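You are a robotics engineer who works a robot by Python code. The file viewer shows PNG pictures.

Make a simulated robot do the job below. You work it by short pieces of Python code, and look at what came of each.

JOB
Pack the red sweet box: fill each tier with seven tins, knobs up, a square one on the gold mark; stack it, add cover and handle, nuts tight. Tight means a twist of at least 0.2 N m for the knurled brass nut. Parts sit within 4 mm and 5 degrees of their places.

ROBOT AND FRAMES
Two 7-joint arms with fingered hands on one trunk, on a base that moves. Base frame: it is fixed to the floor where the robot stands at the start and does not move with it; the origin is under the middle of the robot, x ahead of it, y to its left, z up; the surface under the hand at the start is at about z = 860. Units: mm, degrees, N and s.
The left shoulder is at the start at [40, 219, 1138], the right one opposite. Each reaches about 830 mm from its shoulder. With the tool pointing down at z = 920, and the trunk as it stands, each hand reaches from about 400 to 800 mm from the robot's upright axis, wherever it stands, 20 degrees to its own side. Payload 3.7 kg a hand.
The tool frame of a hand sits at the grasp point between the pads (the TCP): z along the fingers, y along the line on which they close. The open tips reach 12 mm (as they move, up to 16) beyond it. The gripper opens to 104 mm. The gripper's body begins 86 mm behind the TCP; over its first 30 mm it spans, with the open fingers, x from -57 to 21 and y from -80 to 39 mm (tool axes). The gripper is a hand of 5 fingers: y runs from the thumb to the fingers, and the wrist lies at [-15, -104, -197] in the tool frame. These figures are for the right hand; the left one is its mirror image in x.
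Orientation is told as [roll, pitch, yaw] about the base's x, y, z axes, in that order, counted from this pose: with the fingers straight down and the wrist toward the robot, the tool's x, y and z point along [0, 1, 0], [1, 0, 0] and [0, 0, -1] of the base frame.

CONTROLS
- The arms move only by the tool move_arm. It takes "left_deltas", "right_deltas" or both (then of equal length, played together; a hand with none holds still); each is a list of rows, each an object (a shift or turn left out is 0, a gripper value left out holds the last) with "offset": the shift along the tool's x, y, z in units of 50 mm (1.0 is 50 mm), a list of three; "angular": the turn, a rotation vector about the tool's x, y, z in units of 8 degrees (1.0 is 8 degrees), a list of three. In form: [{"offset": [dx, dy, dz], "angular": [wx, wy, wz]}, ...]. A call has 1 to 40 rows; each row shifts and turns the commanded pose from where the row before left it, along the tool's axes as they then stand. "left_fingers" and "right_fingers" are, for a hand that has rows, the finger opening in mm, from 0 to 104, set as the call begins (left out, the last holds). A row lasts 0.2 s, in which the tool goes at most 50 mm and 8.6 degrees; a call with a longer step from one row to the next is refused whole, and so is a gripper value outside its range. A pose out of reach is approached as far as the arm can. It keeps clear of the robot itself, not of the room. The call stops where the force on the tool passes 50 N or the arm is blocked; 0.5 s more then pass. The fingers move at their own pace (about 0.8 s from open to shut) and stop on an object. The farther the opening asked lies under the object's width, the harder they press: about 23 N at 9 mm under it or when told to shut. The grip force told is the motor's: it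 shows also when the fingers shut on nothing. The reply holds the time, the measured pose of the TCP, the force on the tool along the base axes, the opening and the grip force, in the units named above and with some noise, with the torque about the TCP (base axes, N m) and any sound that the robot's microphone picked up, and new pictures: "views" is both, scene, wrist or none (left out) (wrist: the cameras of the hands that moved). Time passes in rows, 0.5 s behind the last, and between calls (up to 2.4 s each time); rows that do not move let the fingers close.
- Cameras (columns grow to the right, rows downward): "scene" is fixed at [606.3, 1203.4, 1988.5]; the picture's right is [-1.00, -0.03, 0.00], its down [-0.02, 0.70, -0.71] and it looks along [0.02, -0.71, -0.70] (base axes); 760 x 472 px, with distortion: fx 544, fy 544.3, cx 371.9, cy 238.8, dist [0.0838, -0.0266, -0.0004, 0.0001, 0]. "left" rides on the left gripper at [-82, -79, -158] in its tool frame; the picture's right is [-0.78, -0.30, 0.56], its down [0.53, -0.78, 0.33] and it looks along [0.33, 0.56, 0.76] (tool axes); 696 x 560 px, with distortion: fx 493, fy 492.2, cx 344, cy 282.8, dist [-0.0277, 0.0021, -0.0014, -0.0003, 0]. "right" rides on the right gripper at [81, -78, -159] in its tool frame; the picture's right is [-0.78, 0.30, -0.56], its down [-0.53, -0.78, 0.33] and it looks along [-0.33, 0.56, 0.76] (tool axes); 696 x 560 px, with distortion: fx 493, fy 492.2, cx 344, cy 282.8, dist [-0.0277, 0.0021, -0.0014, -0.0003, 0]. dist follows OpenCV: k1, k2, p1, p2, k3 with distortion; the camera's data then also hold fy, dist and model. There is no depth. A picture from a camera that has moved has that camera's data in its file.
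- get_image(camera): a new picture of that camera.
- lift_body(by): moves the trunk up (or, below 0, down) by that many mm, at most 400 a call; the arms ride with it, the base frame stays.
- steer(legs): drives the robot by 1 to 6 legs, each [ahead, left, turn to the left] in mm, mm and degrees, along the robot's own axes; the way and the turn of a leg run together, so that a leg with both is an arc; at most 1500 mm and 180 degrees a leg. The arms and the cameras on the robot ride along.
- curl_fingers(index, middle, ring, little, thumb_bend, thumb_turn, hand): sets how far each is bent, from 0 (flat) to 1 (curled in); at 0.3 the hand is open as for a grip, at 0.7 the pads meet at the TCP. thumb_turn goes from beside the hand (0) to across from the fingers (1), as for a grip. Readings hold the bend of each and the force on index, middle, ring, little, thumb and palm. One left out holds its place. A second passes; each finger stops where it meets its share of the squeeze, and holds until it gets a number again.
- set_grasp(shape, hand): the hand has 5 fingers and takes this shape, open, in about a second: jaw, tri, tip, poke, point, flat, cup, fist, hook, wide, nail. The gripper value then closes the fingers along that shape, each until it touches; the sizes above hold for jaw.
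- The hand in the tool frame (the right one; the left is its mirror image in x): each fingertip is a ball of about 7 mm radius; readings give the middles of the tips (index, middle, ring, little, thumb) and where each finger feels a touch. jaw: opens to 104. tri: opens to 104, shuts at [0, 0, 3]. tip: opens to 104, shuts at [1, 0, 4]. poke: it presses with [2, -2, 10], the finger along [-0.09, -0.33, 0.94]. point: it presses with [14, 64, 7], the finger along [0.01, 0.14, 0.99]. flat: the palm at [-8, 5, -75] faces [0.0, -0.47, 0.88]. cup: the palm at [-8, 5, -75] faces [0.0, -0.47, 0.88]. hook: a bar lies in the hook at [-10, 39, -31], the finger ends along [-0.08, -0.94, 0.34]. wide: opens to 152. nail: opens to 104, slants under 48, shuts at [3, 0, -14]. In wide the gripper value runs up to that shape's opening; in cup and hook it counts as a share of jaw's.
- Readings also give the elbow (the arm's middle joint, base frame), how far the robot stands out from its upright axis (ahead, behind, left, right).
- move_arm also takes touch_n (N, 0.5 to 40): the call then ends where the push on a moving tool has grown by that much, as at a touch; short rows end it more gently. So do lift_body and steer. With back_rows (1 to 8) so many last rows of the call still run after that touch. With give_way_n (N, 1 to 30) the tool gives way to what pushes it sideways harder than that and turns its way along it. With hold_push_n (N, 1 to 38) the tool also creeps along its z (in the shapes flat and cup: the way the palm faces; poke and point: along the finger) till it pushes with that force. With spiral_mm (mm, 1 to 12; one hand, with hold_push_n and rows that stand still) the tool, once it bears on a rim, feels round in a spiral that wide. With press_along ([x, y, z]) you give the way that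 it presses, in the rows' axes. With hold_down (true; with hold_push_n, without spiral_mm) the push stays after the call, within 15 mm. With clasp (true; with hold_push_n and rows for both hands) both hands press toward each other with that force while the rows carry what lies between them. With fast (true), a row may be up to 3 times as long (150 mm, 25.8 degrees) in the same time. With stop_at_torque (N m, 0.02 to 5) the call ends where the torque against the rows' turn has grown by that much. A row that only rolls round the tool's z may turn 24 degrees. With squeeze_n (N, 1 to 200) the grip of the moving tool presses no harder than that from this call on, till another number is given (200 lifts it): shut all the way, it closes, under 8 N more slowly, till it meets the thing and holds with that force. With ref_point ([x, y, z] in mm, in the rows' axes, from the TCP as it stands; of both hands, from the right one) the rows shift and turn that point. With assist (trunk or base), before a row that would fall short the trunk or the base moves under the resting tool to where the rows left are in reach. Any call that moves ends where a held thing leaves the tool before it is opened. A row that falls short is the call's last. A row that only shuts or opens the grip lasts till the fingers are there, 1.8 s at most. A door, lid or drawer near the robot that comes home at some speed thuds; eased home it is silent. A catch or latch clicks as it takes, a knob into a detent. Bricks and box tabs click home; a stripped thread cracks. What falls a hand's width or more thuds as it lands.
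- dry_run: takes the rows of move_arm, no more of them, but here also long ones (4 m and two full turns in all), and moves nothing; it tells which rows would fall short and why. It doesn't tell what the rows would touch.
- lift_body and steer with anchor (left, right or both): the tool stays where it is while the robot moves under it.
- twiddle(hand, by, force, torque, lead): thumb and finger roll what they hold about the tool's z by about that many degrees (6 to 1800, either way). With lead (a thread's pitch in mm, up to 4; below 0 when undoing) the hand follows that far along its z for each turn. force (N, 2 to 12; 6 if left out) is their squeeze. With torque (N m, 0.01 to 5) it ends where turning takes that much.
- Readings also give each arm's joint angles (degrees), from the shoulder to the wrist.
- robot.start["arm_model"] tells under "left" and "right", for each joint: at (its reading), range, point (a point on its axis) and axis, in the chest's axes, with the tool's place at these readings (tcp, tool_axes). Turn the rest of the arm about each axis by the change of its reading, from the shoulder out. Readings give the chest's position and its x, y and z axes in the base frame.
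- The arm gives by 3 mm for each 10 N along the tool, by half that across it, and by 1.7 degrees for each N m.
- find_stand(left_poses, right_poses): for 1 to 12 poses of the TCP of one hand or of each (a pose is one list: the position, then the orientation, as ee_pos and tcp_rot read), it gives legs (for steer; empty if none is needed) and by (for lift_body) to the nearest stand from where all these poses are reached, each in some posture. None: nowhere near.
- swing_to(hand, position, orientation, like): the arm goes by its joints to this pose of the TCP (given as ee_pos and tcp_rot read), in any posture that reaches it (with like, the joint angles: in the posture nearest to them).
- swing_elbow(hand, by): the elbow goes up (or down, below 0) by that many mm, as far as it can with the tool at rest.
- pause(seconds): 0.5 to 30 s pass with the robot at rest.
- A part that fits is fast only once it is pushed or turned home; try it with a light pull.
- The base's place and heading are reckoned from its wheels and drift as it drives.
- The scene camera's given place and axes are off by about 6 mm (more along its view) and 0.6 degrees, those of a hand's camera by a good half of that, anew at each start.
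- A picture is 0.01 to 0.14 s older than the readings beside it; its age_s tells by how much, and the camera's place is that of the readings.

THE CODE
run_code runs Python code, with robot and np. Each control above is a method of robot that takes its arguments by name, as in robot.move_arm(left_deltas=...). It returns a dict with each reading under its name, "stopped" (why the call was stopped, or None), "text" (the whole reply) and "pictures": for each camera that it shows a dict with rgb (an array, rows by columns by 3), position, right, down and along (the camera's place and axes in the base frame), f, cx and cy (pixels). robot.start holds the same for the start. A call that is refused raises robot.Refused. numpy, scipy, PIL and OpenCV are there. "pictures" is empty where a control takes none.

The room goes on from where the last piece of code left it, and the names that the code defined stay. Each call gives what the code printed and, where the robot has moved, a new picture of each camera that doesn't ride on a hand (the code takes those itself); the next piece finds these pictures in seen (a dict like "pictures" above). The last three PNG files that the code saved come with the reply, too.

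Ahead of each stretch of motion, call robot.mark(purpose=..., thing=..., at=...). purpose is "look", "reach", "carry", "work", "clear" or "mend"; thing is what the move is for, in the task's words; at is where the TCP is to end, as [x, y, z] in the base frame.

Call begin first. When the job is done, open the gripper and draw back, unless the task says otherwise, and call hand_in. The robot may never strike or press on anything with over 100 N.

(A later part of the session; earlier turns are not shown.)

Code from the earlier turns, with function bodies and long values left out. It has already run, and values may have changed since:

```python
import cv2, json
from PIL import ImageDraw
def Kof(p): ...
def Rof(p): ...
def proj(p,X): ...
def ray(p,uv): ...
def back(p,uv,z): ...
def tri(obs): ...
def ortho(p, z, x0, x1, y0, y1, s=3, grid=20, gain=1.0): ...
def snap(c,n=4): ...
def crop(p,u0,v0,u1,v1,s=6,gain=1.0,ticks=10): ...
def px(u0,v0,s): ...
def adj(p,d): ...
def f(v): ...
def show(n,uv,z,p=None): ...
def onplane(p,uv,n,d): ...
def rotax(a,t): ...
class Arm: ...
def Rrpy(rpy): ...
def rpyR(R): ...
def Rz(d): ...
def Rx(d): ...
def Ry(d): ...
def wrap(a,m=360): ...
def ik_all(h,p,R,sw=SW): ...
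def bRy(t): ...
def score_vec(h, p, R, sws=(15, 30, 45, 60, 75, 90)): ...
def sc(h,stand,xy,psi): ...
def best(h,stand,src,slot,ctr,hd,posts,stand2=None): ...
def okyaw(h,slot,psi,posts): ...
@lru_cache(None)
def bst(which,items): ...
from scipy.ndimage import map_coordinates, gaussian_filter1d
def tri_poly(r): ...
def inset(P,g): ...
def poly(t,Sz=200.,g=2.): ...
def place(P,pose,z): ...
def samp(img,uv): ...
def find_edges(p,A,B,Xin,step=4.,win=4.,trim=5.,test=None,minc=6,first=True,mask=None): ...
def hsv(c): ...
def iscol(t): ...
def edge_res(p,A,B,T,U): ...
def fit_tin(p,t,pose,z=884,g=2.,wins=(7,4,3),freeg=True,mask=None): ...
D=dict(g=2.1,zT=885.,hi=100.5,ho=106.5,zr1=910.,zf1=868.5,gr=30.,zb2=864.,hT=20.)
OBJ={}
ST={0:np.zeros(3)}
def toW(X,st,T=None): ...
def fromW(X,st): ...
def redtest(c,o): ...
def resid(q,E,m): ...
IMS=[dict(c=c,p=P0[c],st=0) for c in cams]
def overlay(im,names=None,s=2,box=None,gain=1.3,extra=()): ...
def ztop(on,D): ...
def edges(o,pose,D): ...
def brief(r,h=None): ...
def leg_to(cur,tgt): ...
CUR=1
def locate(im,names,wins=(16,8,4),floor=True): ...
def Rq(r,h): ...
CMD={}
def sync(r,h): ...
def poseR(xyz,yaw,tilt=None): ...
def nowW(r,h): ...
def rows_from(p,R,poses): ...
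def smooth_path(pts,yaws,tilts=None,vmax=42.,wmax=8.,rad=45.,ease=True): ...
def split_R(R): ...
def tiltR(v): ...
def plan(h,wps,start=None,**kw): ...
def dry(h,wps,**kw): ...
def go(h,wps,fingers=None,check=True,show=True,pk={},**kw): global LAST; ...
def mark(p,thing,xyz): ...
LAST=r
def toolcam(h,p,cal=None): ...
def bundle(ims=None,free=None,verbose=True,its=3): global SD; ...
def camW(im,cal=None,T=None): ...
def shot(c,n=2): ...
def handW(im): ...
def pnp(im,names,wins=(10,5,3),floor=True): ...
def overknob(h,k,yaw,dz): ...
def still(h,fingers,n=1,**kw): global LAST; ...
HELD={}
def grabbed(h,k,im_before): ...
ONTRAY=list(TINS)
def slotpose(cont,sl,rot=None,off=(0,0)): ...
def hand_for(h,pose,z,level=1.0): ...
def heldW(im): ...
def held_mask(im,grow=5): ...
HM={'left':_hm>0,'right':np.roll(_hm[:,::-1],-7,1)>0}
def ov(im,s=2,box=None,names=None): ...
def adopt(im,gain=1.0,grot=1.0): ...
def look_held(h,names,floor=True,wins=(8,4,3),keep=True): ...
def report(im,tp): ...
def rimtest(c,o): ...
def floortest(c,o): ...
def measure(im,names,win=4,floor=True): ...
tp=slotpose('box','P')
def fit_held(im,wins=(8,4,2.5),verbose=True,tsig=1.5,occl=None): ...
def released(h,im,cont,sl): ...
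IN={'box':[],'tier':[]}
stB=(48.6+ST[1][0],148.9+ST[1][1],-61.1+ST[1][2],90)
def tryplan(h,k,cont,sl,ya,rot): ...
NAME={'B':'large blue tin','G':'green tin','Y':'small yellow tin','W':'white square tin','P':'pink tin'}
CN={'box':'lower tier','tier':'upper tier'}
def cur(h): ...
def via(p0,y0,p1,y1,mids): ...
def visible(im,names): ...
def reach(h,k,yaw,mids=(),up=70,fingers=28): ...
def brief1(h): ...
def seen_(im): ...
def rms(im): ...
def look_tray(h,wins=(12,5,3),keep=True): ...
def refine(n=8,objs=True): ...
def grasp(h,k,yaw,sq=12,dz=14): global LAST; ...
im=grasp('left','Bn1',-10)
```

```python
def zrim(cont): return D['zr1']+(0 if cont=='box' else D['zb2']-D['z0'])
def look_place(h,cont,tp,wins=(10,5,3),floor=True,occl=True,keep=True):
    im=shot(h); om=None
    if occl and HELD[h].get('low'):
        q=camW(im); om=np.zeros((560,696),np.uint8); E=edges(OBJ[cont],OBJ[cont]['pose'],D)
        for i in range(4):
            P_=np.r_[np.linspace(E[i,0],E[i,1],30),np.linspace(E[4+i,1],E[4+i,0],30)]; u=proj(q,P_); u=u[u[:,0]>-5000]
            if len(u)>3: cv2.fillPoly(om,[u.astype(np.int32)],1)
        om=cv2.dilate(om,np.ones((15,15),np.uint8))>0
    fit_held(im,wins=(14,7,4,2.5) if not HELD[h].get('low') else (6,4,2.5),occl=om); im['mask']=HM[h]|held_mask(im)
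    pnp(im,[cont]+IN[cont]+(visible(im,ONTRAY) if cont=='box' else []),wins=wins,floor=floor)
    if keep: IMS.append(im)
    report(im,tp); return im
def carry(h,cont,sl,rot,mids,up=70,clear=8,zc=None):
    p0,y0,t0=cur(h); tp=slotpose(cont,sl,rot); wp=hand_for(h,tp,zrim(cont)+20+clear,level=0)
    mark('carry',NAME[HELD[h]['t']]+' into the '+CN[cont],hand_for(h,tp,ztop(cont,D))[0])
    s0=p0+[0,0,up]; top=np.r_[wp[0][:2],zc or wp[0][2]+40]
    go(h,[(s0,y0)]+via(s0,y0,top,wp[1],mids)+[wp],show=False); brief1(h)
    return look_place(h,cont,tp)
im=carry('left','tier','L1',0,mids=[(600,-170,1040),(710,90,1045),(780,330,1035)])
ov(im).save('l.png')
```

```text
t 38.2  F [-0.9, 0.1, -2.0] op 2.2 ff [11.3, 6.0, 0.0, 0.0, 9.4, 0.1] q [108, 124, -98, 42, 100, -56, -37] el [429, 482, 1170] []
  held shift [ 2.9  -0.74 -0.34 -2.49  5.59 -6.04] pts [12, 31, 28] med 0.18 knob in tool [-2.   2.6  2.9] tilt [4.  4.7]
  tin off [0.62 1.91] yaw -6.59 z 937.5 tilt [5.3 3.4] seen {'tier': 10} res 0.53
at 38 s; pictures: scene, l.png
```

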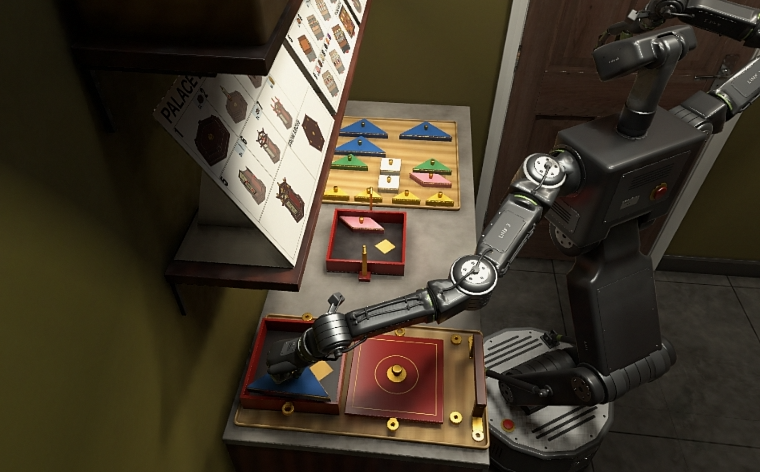

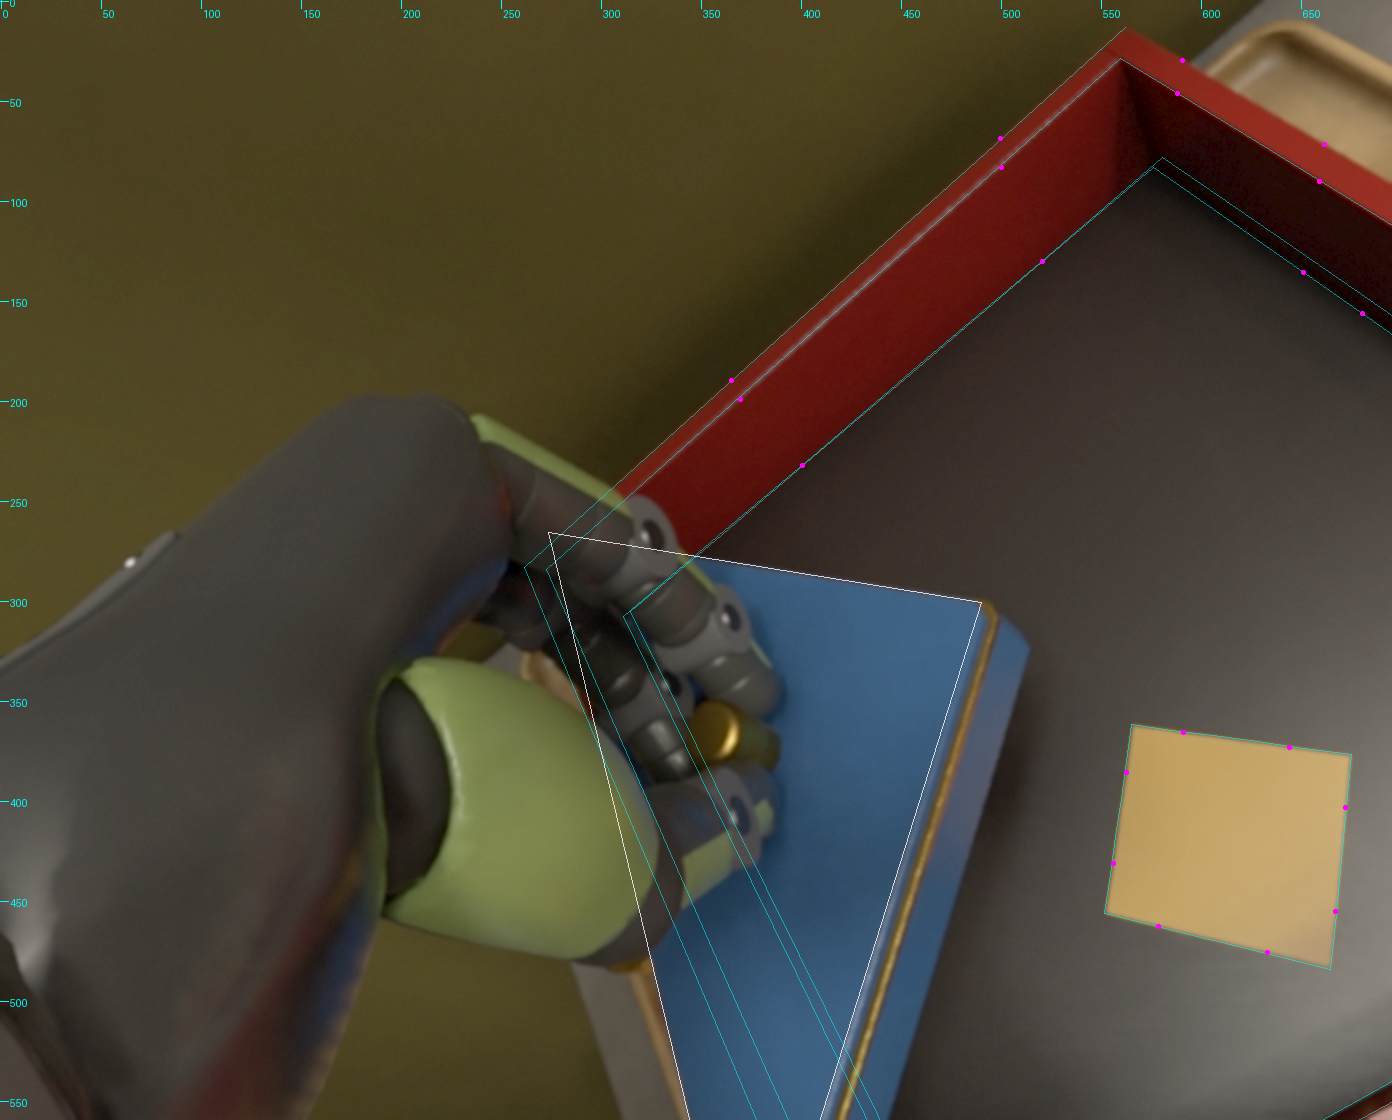

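```python
print(LAST['left_fingertips'],LAST.get('left_touch'))
bundle(); print(OBJ['tier']['pose'].round(2)); tp=slotpose('tier','L1'); report(im,tp)
adopt(im,gain=.6); to=slotpose('tier','L1',off=(0,-6))
r=go('left',[hand_for('left',to,zrim('tier')+24),hand_for('left',to,ztop('tier',D)+8)],pk=dict(vmax=16,wmax=5,rad=2),show=False); brief1('left'); HELD['left']['low']=True
im=look_place('left','tier',tp); ov(im).save('l.png'); print(LAST['left_fingertips'])
```

```text
[[-9.8, 11.3, 4.2], [8.6, 2.2, 3.9], [25.1, -4.6, -66.3], [36.5, -5.8, -69.6], [0.2, -9.3, 1.9]] [[-6.8, 8.3, 4.5], [4.0, 3.9, 0.6], None, None, [-1.1, -3.5, 2.9]]
n 448 med 0.14 >1px 11
('cal', 'left') [-4.14 -1.45 -2.06 -0.03 -0.26  0.07] [0.72 0.7  1.54 0.07 0.07 0.08]
('cal', 'right') [ 0.75  0.96  3.63 -0.03  0.   -0.28] [1.54 1.48 1.78 0.11 0.12 0.11]
('st', 1) [ 0.46  2.19 -1.21] [1.37 1.47 0.09]
{'g': 2.23, 'zT': 885.1, 'hi': 100.5, 'ho': 107.28, 'zr1': 909.12, 'zf1': 867.51, 'gr': 30.06, 'zb2': 863.89, 'hT': 20.0, 'z0': 860.25}
[794.92 501.17  -3.04]
  tin off [0.74 1.92] yaw -6.65 z 936.3 tilt [5.3 3.4] seen {'tier': 10} res 0.37
  adopt [-0.9  1.9 -5.5] [-0.27  0.02 -0.29] vs reading [-1.6 -0.2 -0.9] n [-0.2  0.2  0. ]
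 t 39.8  F [-0.4, -0.5, -1.6] op 3.2 ff [12.1, 5.9, 0.1, 0.0, 9.1, 0.0] q [109, 131, -107, 56, 90, -40, -20] el [399, 496, 1154] []
  held shift [-0.08 -0.65 -0.08  1.04  1.48  3.49] pts [13, 36, 27] med 0.23 knob in tool [-2.6  2.5  2.9] tilt [3.  6.2]
  tin off [ 2.23 -6.04] yaw 3.46 z 897.4 tilt [ 1.6 -1. ] seen {'tier': 8} res 0.49
[[-9.0, 12.1, 3.6], [8.8, 2.4, 3.6], [25.1, -4.6, -66.3], [36.5, -5.8, -69.6], [-1.8, -8.7, 2.1]]
at 40 s; pictures: scene, l.png
```

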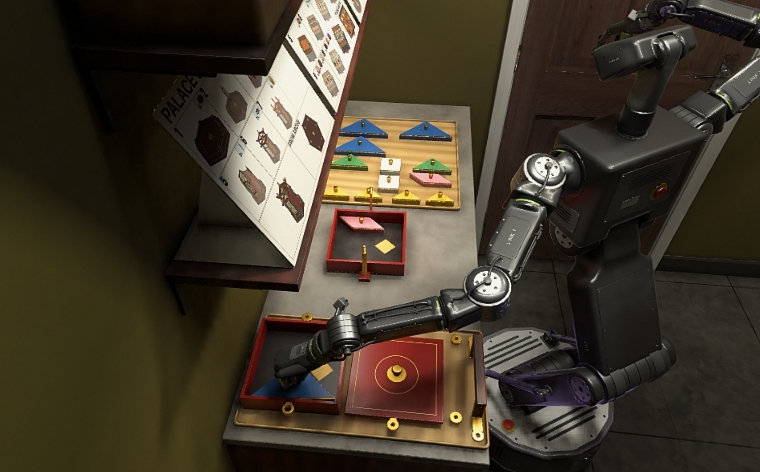

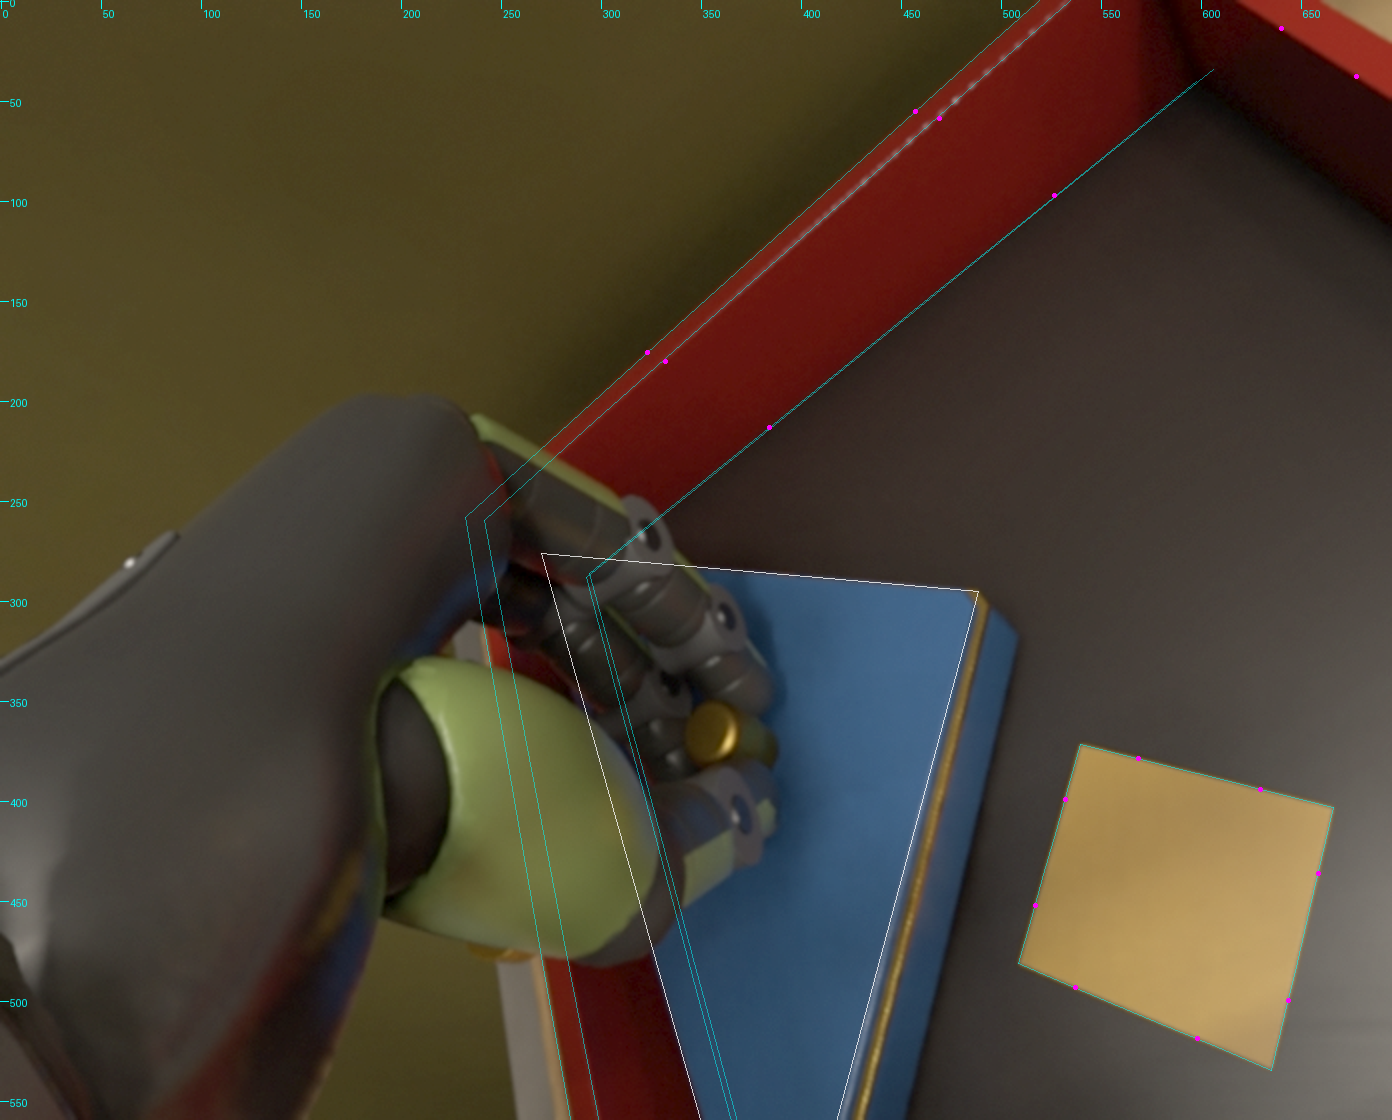

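```python
adopt(im,gain=.7)
r=go('left',[hand_for('left',slotpose('tier','L1',off=(0,-4)),ztop('tier',D)+5),hand_for('left',slotpose('tier','L1',off=(0,-.3)),ztop('tier',D)+2.5)],pk=dict(vmax=5,wmax=2.5,rad=2,ease=False),show=False); brief1('left')
im=look_place('left','tier',tp,wins=(6,3))
```

```text
adopt [ 2.7  0.4 -1.7] [-0.11  0.13 -0.05] vs reading [-2.2  0.9 -1.9] n [-0.2  1.5 -0.2]
 t 40.7  F [-0.2, 0.1, -1.7] op 1.5 ff [11.3, 5.9, 0.1, 0.0, 8.7, 0.0] q [113, 132, -106, 53, 95, -42, -31] el [397, 492, 1137] []
  held shift [-0.11 -0.09 -0.21  0.05  0.29 -1.95] pts [13, 35, 29] med 0.23 knob in tool [-2.8  2.4  3.1] tilt [3.  6.5]
  tin off [ 1.06 -0.63] yaw -1.6 z 893.4 tilt [0.3 0.1] seen {'tier': 8} res 0.49
at 41 s; pictures: scene
```

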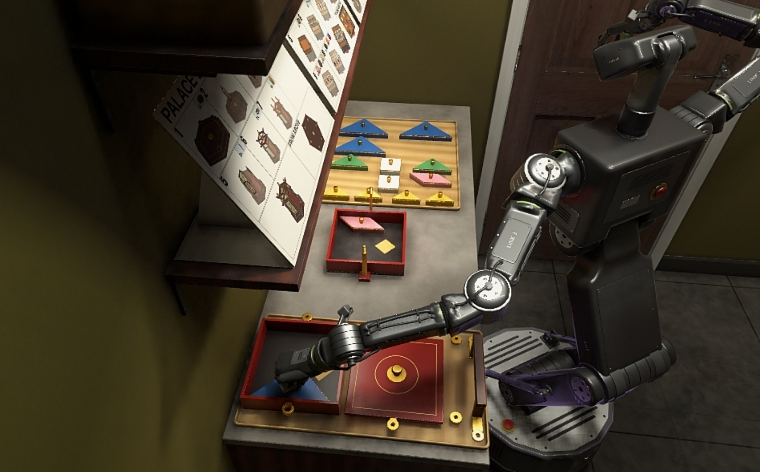

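```python
def setdown(h,cont,tp,im,ygain=.7):
    adopt(im,gain=1); p,yaw,t=heldW(im); t2=tp.copy(); t2[2]=yaw+wrap(tp[2]-yaw)*ygain; z=ztop(cont,D)
    go(h,[hand_for(h,t2,min(p[2]-.3,z+2)),hand_for(h,t2,z-3)],pk=dict(vmax=2.5,wmax=3,rad=1,ease=False),touch_n=2.5,show=False); brief1(h)
    im=look_place(h,cont,tp,wins=(6,3),keep=False); adopt(im); return im
im=setdown('left','tier',tp,im,.65)
```

```text
adopt [ 1.2 -0.2 -0. ] [-0.19 -0.04  0.35] vs reading [-0.6  0.3 -0.5] n [ 0.1  1.3 -1.1]
 t 42.0 STOP stopped in row 3 (left hand): the force on the tool changed by as much as was asked; the c F [0.6, 0.0, -1.1] op 1.4 ff [11.7, 6.2, 0.1, 0.1, 10.3, 0.1] q [113, 132, -106, 54, 94, -41, -29] el [395, 492, 1136] []
  held shift [ 0.46 -0.04 -0.28 -0.67  1.52 -0.69] pts [13, 36, 30] med 0.21 knob in tool [-2.8  2.8  3.4] tilt [3.7 8. ]
  tin off [ 1.11 -0.18] yaw -1.36 z 891.2 tilt [1.4 0.8] seen {'tier': 8} res 0.47
  adopt [-2.1 -0.3 -1. ] [-0.06  0.04 -0.08] vs reading [-2.1 -0.3 -1. ] n [-0.6  0.5 -0.4]
at 42 s; pictures: scene
```

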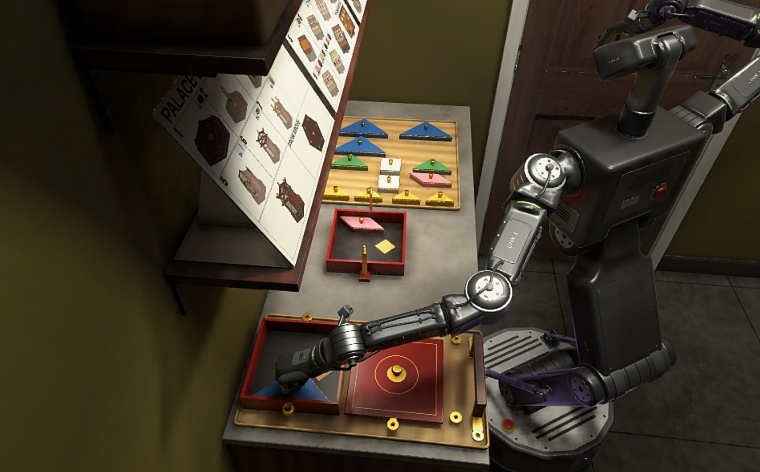

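```python
def show_held(im,box=(280,250,540,560),s=4,w=4):
    H=HELD[im['c']]; q=toolcam(im['c'],im['p']); V=H['V']; n=len(V); I=crop(q,*box,s,1.5); d=ImageDraw.Draw(I)
    for i in range(n):
        T,U=find_edges(q,V[i],V[(i+1)%n],V.mean(0),step=2.5,win=w,test=iscol(H['t']),minc=4)
        if len(T): print(i,edge_res(q,V[i],V[(i+1)%n],T,U).round(1))
        for u in U: x,y=(u-box[:2]+.5)*s; d.ellipse([x-1.5,y-1.5,x+1.5,y+1.5],fill='magenta')
    return I
show_held(im).save('l.png')
```

```text
0 [ 0.2  0.5  0.2  0.1 -0.  -0.1 -0.4 -0.3 -0.6 -0.8 -1.  -1.1 -1.3]
1 [ 0.3  0.4  0.1  0.2 -0.1 -0.1 -0.3 -0.4 -0.4 -0.6 -0.6 -0.9 -0.8 -1.1
 -1.2 -1.2 -1.5 -1.5 -1.7 -1.7 -1.8 -2.  -1.9 -2.2 -2.2  0.9  0.7  0.7
  0.6  0.5  0.4  0.3  0.2  0.2 -0.  -0. ]
2 [ 0.1 -0.   0.   0.1  0.2 -0.1  0.   0.   0.   0.1 -0.1 -0.1  0.  -0.
 -0.  -0.1 -0.2  0.1 -0.1 -0.1  0.1 -0.1 -0.2 -0.1 -0.2 -0.3  0.1  0.1
 -0.   0. ]
at 42 s; pictures: l.png
```

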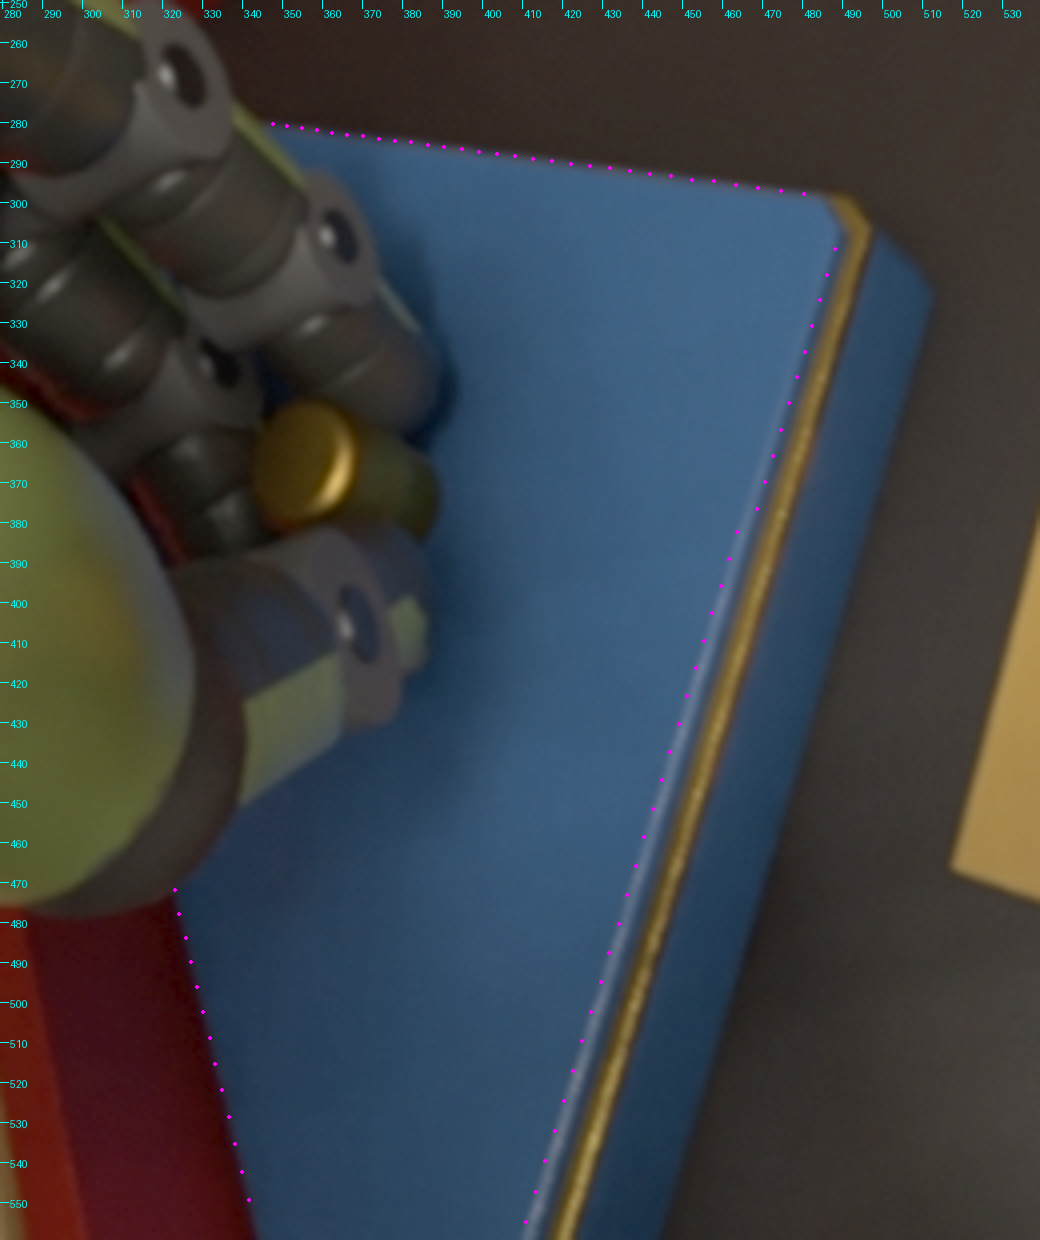

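```python
_fe0=find_edges
CH={'B':np.array([-1,0,1.]),'G':np.array([-1,1,0.])}; DF={'B':[0,0],'G':[0,0]}
_is0=iscol
def iscol(t):
    f=_is0(t); f.t=t; return f
def find_edges(p,A,B,Xin,step=4.,win=4.,trim=5.,test=None,minc=6,first=True,mask=None):
    t_=getattr(test,'t',None)
    if t_ not in CH or p['rgb'].shape[0]!=560: return _fe0(p,A,B,Xin,step,win,trim,test,minc,first,mask)
    img=p.get('_f')
    if img is None: img=p['_f']=cv2.GaussianBlur(p['rgb'].astype(np.float32),(0,0),0.6)
    L=np.linalg.norm(B-A); ts=np.linspace(trim/L,1-trim/L,max(2,int((L-2*trim)/step)+1)); X=A+ts[:,None]*(B-A)
    uv=proj(p,X); d=proj(p,X+(B-A)/L)-uv; d/=np.linalg.norm(d,axis=1,keepdims=True)+1e-9; n=np.c_[-d[:,1],d[:,0]]
    e=(B-A)/L; vin=(Xin-A)-e*((Xin-A)@e); vin/=np.linalg.norm(vin); k=((proj(p,X+vin)-uv)*n).sum(1); n*=-np.sign(k)[:,None]; k=abs(k)
    v=p['position']-A; v=v-e*(v@e); fc=-v@vin/np.linalg.norm(v); sh=np.interp(fc,[-.35,0.05],DF[t_]); find_edges.fc=fc; find_edges.k=k.mean()
    o=np.arange(-win-3,win+3.01,.25); T=[];U=[]
    for t,u,nn,dd,kk in zip(ts,uv,n,d,k):
        if not(4<u[0]<691 and 4<u[1]<555): continue
        if mask is not None and mask[int(u[1]),int(u[0])]: continue
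        u=u+sh*kk*nn; pr=np.mean([samp(img,u+o[:,None]*nn+a*dd) for a in(-1.5,-.5,.5,1.5)],0); c=pr@CH[t_]
        g=-gaussian_filter1d(c,3,order=1,mode='nearest')*4
        idx=[i for i in range(12,len(o)-12) if g[i]>=g[i-1] and g[i]>g[i+1] and g[i]>3 and c[i-10]>10 and c[i+10]<.4*c[i-10] and (t_=='B' or hsv(pr[i-12])[0]>100)]
        if not idx: continue
        gm=max(g[i] for i in idx); i=[i for i in idx if g[i]>.5*gm][0]
        fr=0.5*(g[i-1]-g[i+1])/(g[i-1]-2*g[i]+g[i+1]); T.append(t); U.append(u+(o[i]+.25*fr-sh*kk)*nn)
    return np.array(T),np.array(U).reshape(-1,2)
rowsx=[]
for i_ in IMS:
    if i_['c']=='scene': continue
    q=camW(i_)
    for k in i_['m']:
        if OBJ[k]['t'] in CH:
            for A,B,I in edges(OBJ[k],OBJ[k]['pose'],D):
                T,U=find_edges(q,A,B,I,win=4,test=iscol(OBJ[k]['t']),mask=i_.get('mask'))
                if len(T)>10:
                    X=A+T[:,None]*(B-A); Xb=back(q,U,A[2]); e=(B-A)/np.linalg.norm(B-A); vin=(I-A)-e*((I-A)@e); vin/=np.linalg.norm(vin)
                    rowsx.append((OBJ[k]['t'],round(find_edges.fc,2),round(float(np.median(-(Xb-X)@vin)),2),round(find_edges.k,1)))
for t_ in 'BG': print(t_,sorted((float(a[1]),a[2],float(a[3])) for a in rowsx if a[0]==t_))
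```

```text
B [(-0.72, 0.16, 0.4), (-0.71, 0.14, 1.0), (-0.7, -0.29, 0.6), (-0.67, -0.14, 0.5), (-0.65, 0.03, 2.2), (-0.62, -0.2, 0.7), (-0.6, -0.16, 0.6), (-0.6, -0.04, 2.0), (-0.53, -0.02, 1.9), (-0.52, 0.2, 0.9), (-0.51, 0.12, 0.7), (-0.47, -0.16, 1.2), (-0.22, -0.24, 1.9), (-0.06, 0.04, 1.2), (-0.02, 0.03, 0.8), (0.02, -0.06, 2.5), (0.02, 0.24, 1.5), (0.13, -0.34, 0.8), (0.13, 0.11, 0.8), (0.15, -0.21, 0.8), (0.15, 0.39, 0.7), (0.24, -0.33, 1.1), (0.24, 0.08, 0.8), (0.28, 0.24, 2.9), (0.31, 0.12, 0.8), (0.31, 0.24, 3.3), (0.32, 0.73, 2.4), (0.34, -0.16, 0.7), (0.34, -0.08, 0.6), (0.4, -0.05, 0.6), (0.46, 0.22, 0.9), (0.59, 0.84, 1.3), (0.75, 1.56, 1.0)]
G [(-0.68, 0.05, 0.9), (-0.65, -0.35, 0.6), (-0.58, -0.1, 1.0), (-0.46, -0.27, 2.1), (-0.42, -0.3, 1.9), (-0.38, 0.07, 0.8), (-0.35, 0.19, 1.1), (-0.14, 0.03, 2.5), (-0.09, 0.08, 2.2), (-0.01, -0.49, 0.9), (0.05, -0.47, 1.2), (0.05, 0.28, 0.9), (0.08, 0.05, 1.2), (0.15, 0.43, 2.8), (0.2, 0.46, 3.1), (0.24, -0.29, 0.9), (0.48, 0.37, 0.8)]
at 42 s; pictures: none, as the robot has not moved
```

```python
def find_edges(p,A,B,Xin,step=4.,win=4.,trim=5.,test=None,minc=6,first=True,mask=None):
    t_=getattr(test,'t',None)
    if t_ not in CH or p['rgb'].shape[0]!=560: return _fe0(p,A,B,Xin,step,win,trim,test,minc,first,mask)
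    img=p.get('_f')
    if img is None: img=p['_f']=cv2.GaussianBlur(p['rgb'].astype(np.float32),(0,0),0.6)
    L=np.linalg.norm(B-A); ts=np.linspace(trim/L,1-trim/L,max(2,int((L-2*trim)/step)+1)); X=A+ts[:,None]*(B-A)
    uv=proj(p,X); d=proj(p,X+(B-A)/L)-uv; d/=np.linalg.norm(d,axis=1,keepdims=True)+1e-9; n=np.c_[-d[:,1],d[:,0]]
    e=(B-A)/L; vin=(Xin-A)-e*((Xin-A)@e); vin/=np.linalg.norm(vin); k=((proj(p,X+vin)-uv)*n).sum(1); n*=-np.sign(k)[:,None]; k=abs(k)
    v=p['position']-A; v=v-e*(v@e); fc=-v@vin/np.linalg.norm(v); sh=1.2*max(0,np.tan(np.arcsin(fc)))
    o=np.arange(-win-3,win+3.01,.25); T=[];U=[]
    for t,u,nn,dd,kk in zip(ts,uv,n,d,k):
        if not(4<u[0]<691 and 4<u[1]<555): continue
        if mask is not None and mask[int(u[1]),int(u[0])]: continue
        u=u+sh*kk*nn; pr=np.mean([samp(img,u+o[:,None]*nn+a*dd) for a in(-1.5,-.5,.5,1.5)],0); c=pr@CH[t_]
        g=-gaussian_filter1d(c,3,order=1,mode='nearest')*4
        idx=[i for i in range(12,len(o)-12) if g[i]>=g[i-1] and g[i]>g[i+1] and g[i]>3 and c[i-10]>8 and c[i+10]<.4*c[i-10] and (t_=='B' or hsv(pr[i-12])[0]>100)]
        if not idx: continue
        gm=max(g[i] for i in idx); i=[i for i in idx if g[i]>.5*gm][0]
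        fr=0.5*(g[i-1]-g[i+1])/(g[i-1]-2*g[i]+g[i+1]); T.append(t); U.append(u+(o[i]+.25*fr-sh*kk)*nn)
    return np.array(T),np.array(U).reshape(-1,2)
for i_ in IMS[-3:]+[im]:
    HELD['left']['p'],HELD['left']['R']=[a.copy() for a in i_['held']]; fit_held(i_,wins=(5,3,2.5),tsig=2); report(i_,tp)
show_held(im)
```

```text
held shift [-1.01 -1.41  0.22  2.3   0.09  0.73] pts [12, 35, 29] med 0.09 knob in tool [-3.4  1.6  2.5] tilt [1.7 4.8]
  tin off [-0.38  1.06] yaw -5.92 z 936.7 tilt [5.  1.1] seen {'tier': 10} res 0.37
  held shift [-0.69 -0.2   0.38  2.13 -1.69  1.24] pts [13, 36, 26] med 0.11 knob in tool [-2.9  1.9  2.4] tilt [0.8 4.7]
  tin off [ 1.84 -5.89] yaw 4.64 z 897.8 tilt [-0.1 -3.1] seen {'tier': 8} res 0.49
  held shift [-0.76 -0.03  0.34  2.03 -2.23  1.01] pts [13, 35, 28] med 0.08 knob in tool [-2.8  1.7  2.7] tilt [0.9 4.4]
  tin off [ 0.71 -0.29] yaw -0.62 z 893.8 tilt [-2.1 -1.7] seen {'tier': 8} res 0.49
  held shift [-0.76 -0.13  0.33  1.93 -1.99  1.04] pts [13, 35, 28] med 0.09 knob in tool [-2.9  2.1  3. ] tilt [1.7 6.1]
  tin off [0.71 0.05] yaw -0.32 z 891.5 tilt [-0.7 -1. ] seen {'tier': 8} res 0.47
0 [-0.3 -0.2 -0.1 -0.  -0.   0.1  0.2  0.4  0.3  0.6  0.5  0.6  0.7]
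1 [ 0.3  0.   0.3 -0.1  0.3  0.2  0.2  0.3 -0.   0.3  0.1  0.2 -0.1 -0.
  0.2 -0.2 -0.  -0.2 -0.  -0.  -0.1 -0.1 -0.2 -0.1 -0.1 -0.1  0.1  0.
 -0.1  0.  -0.1 -0.   0.1 -0.1  0.1]
2 [-0.  -0.1 -0.1 -0.   0.1  0.2 -0.1 -0.  -0.2 -0.2  0.1  0.1  0.1  0.1
  0.   0.2  0.  -0.1  0.1  0.2  0.1  0.1  0.   0.   0.1 -0.1 -0.1  0.3]
at 42 s; pictures: none, as the robot has not moved
```

```python
def release(h,cont,sl,tp,op=24):
    global LAST
    mark('clear',NAME[HELD[h]['t']]+' in the '+CN[cont],toW(CMD[h][0],CUR)+[0,0,60])
    LAST=robot.move_arm(**{h+'_deltas':[{}],h+'_fingers':op}); brief1(h)
    im=look_place(h,cont,tp,wins=(6,3),keep=False); adopt(im); I=ov(im,s=1); released(h,im,cont,sl); return im,I
im,I=release('left','tier','L1',tp); I.save('s.png')
```

```text
t 44.0  F [-0.3, 0.2, 5.1] op 25.6 ff [0.0, 0.1, 0.1, 0.0, 5.0, 0.1] q [113, 132, -106, 54, 94, -41, -29] el [397, 493, 1140] []
  held shift [-0.78 -0.08 -0.72 -2.55  0.33 -0.93] pts [12, 35, 26] med 0.11 knob in tool [-3.   1.3  3.6] tilt [4.3 6.3]
  tin off [-1.41 -0.9 ] yaw -1.26 z 893.3 tilt [-0.1  1.5] seen {'tier': 8} res 0.46
  adopt [-1.3 -0.4  2.5] [-0.09  0.08  0.  ] vs reading [-1.2 -0.5 -1.3] n [-0.1 -0.5 -0.1]
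at 44 s; pictures: scene, s.png
```

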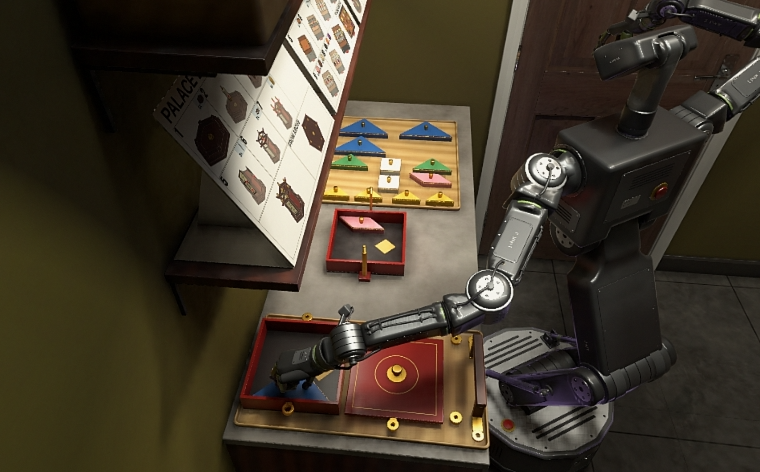

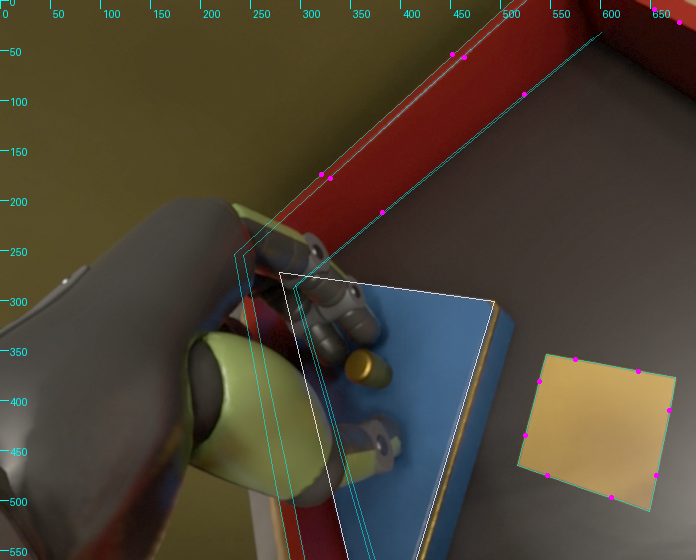

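```python
def rest_fit(im,cont,sl,tp,keep=True):
    k=cont+'_'+sl; im['mask']=HM[im['c']]; im.pop('held',None); hm=im['m'].copy()
    for w in (6,3):
        measure(im,[k],win=w); bundle([im],free=lambda b:b==('o',k) or b[0]=='n',verbose=False)
    if keep: IMS.append(im)
    o=OBJ[k]['pose']; print('  rests',k,(Rz(-OBJ[cont]['pose'][2])[:2,:2]@(o[:2]-tp[:2])).round(2),round(wrap(o[2]-tp[2]),2),'edges',len(im['m'].get(k,[]))//2,im['r'].get(k,np.zeros(1)).round(1))
rest_fit(im,'tier','L1',tp)
bundle()
def offsets(cont):
    for k in IN[cont]:
        sl=k.split('_')[1]; tp=slotpose(cont,sl); o=OBJ[k]['pose']; print(' ',k,(Rz(-OBJ[cont]['pose'][2])[:2,:2]@(o[:2]-tp[:2])).round(1),round(wrap(o[2]-tp[2],{'Sq':90,'P':180}.get(sl,360)),2))
offsets('tier')
```

```text
rests tier_L1 [ 0.25 -0.52] -0.84 edges 3 [ 0.5  0.7  0.4 -0.1  0.   0.2]
n 502 med 0.14 >1px 11
('cal', 'left') [-4.16 -1.43 -2.03 -0.04 -0.26  0.06] [0.72 0.7  1.51 0.07 0.07 0.08]
('cal', 'right') [ 0.73  1.    3.6  -0.03  0.01 -0.28] [1.54 1.47 1.77 0.11 0.12 0.11]
('st', 1) [ 0.22  2.06 -1.19] [1.33 1.45 0.09]
{'g': 2.23, 'zT': 885.09, 'hi': 100.41, 'ho': 107.41, 'zr1': 909.04, 'zf1': 867.61, 'gr': 30.02, 'zb2': 863.86, 'hT': 20.82, 'z0': 860.31}
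  tier_L1 [-0.2 -0.7] -0.74
at 44 s; pictures: none, as the robot has not moved
```

```python
tryplan('left','Pn','tier','P',-8,0)
BACK=[(770,330,1015),(700,90,1020),(600,-110,1015)]
reach('left','Pn',-8,mids=BACK,up=70)
im=grasp('left','Pn',-8,dz=15.3)
```

```text
Pn P -8 19 every row is in reach
 t 50.1  F [0.6, -0.4, 0.1] op 27.8 ff [0.1, 0.0, 0.0, 0.0, 0.0, 0.1] q [77, 33, -90, 100, 46, -104, 119] el [525, 50, 1155] []
  seen {'Y1': 3, 'Gf': 3, 'W1': 2, 'W2': 4, 'Pn': 4, 'Gn': 3, 'Bf1': 2, 'Y4': 1} 0.28
  adopt [-0.   0.8 -2.5] [ 0.35 -0.13 -0.04] vs reading [-0.1 -0.7 -0.7] n [-0.4 -0.2 -0.9]
  at knob, off [-0.3  0.3 -1.8] {'Y1': 3, 'Y2': 1, 'Gf': 2, 'W1': 2, 'W2': 4, 'Pn': 3, 'Gn': 3, 'Y4': 2} 0.45
 t 51.1  F [-0.3, 0.0, -0.3] op 27.8 ff [0.0, 0.0, 0.0, 0.0, 0.0, 0.0] q [75, 32, -92, 98, 44, -102, 121] el [522, 52, 1146] []
 t 52.8  F [0.2, 0.1, 0.6] op 4.9 ff [4.0, 4.5, 0.1, 0.0, 7.4, 0.1] q [75, 32, -92, 98, 44, -102, 121] el [520, 48, 1146] []
  held shift [-1.4   2.07 -0.13 -0.13  0.01  0.37] pts [10, 19, 34, 7] med 0.1 knob in tool [ 1.7 -0.8  3.7] tilt [0.6 0. ]
at 53 s; pictures: scene
```

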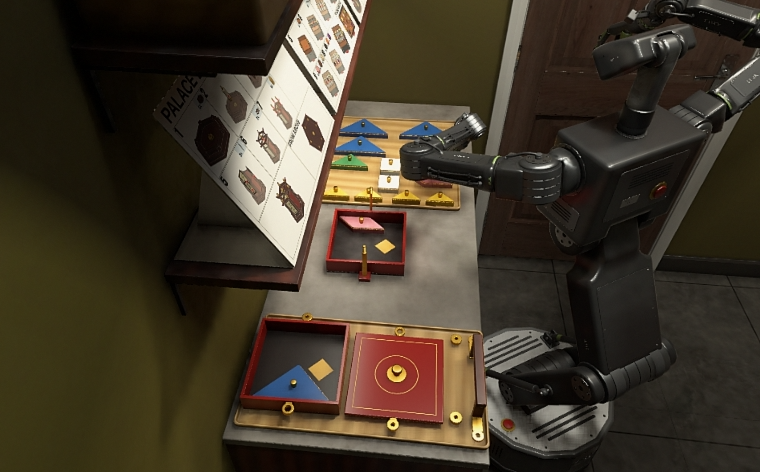

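```python
AWAY={'P':(-3,5),'M':(4,4),'S1':(5,-1),'L1':(0,-6),'L2':(-6,0),'Sq':(1.5,0),'S2':(0,0)}
def carry(h,cont,sl,rot,mids,up=70,clear=12,zc=None):
    p0,y0,t0=cur(h); tp=slotpose(cont,sl,rot); wp=hand_for(h,slotpose(cont,sl,rot,off=AWAY[sl]),zrim(cont)+21+clear,level=0)
    mark('carry',NAME[HELD[h]['t']]+' into the '+CN[cont],hand_for(h,tp,ztop(cont,D))[0])
    s0=p0+[0,0,up]; top=np.r_[wp[0][:2],zc or wp[0][2]+40]
    go(h,[(s0,y0)]+via(s0,y0,top,wp[1],mids)+[wp],show=False); brief1(h)
    return look_place(h,cont,tp),tp
FWD=[(610,-130,1040),(710,90,1045),(780,300,1035)]
im,tp=carry('left','tier','P',0,FWD); ov(im,s=1).save('l.png')
```

```text
t 57.9  F [-0.5, 0.2, -0.5] op 3.6 ff [6.6, 6.6, 0.2, 0.1, 10.0, 0.0] q [98, 125, -102, 72, 85, -47, 3] el [426, 491, 1190] []
  held shift [-1.07 -1.2   0.17  1.72  1.41  6.08] pts [10, 19, 21, 0] med 0.26 knob in tool [ 0.4 -1.7  3.5] tilt [-0.9  1.6]
  tin off [-4.23  4.37] yaw 6.03 z 943.7 tilt [ 1.8 -1.3] seen {'tier': 2, 'tier_L1': 2} res 0.29
at 58 s; pictures: scene, l.png
```

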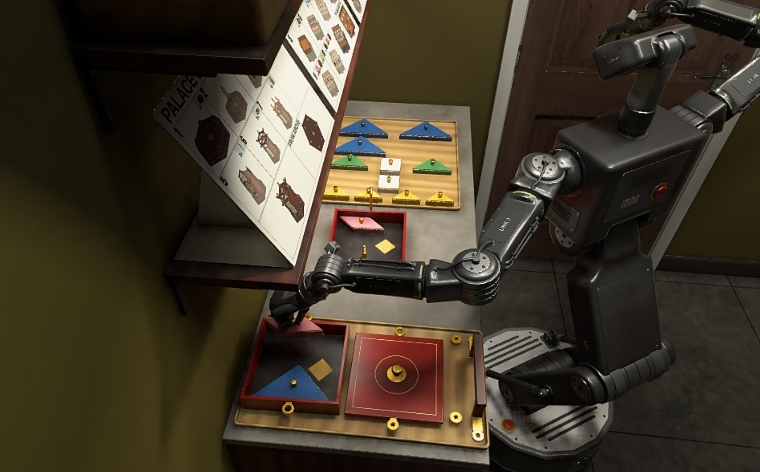

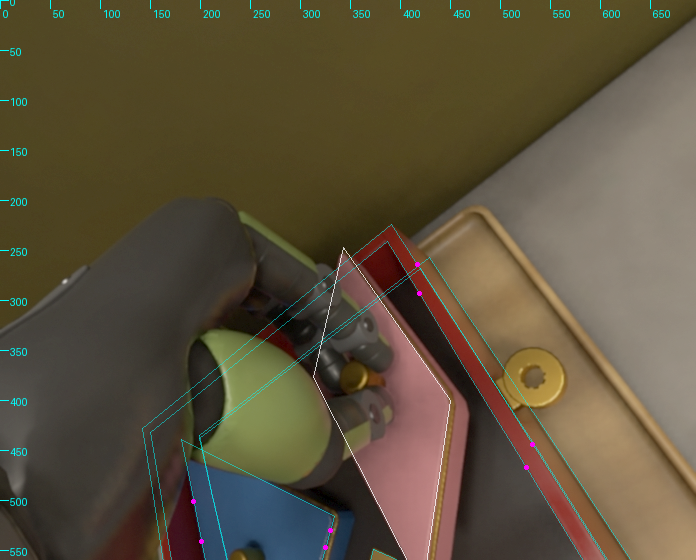

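```python
fit_held(im,wins=(8,5,3,2.5)); report(im,tp)
show_held(im,box=(280,230,520,560),s=3,w=5).save('l.png'); ov(im,s=3,box=(280,200,600,560)).save('r.png')
```

```text
held shift [ 0.26 -0.42  0.27  1.63  1.47  0.97] pts [10, 19, 21, 0] med 0.16 knob in tool [ 0.  -1.4  3.2] tilt [-2.2  3.4]
  tin off [-4.21  4.22] yaw 7.05 z 943.9 tilt [ 3.4 -2.8] seen {'tier': 2, 'tier_L1': 2} res 0.29
0 [ 0.5  0.5  0.3  0.3  0.2  0.2  0.1 -0.   0.  -0.1]
1 [ 0.8  0.3  0.1 -0.1  0.   0.2  0.1 -0.  -0.2 -0.3 -0.2 -0.1  0.2 -0.2
 -0.3 -0.1 -0.1  0.1  0.3]
2 [ 0.5  0.5  0.5  0.4  0.3  0.2  0.3  0.2  0.1 -0.1  0.2  0.   0.  -0.
 -0.  -0.1  0.  -0.2 -0.1 -0.2 -0.2]
at 58 s; pictures: l.png, r.png
```

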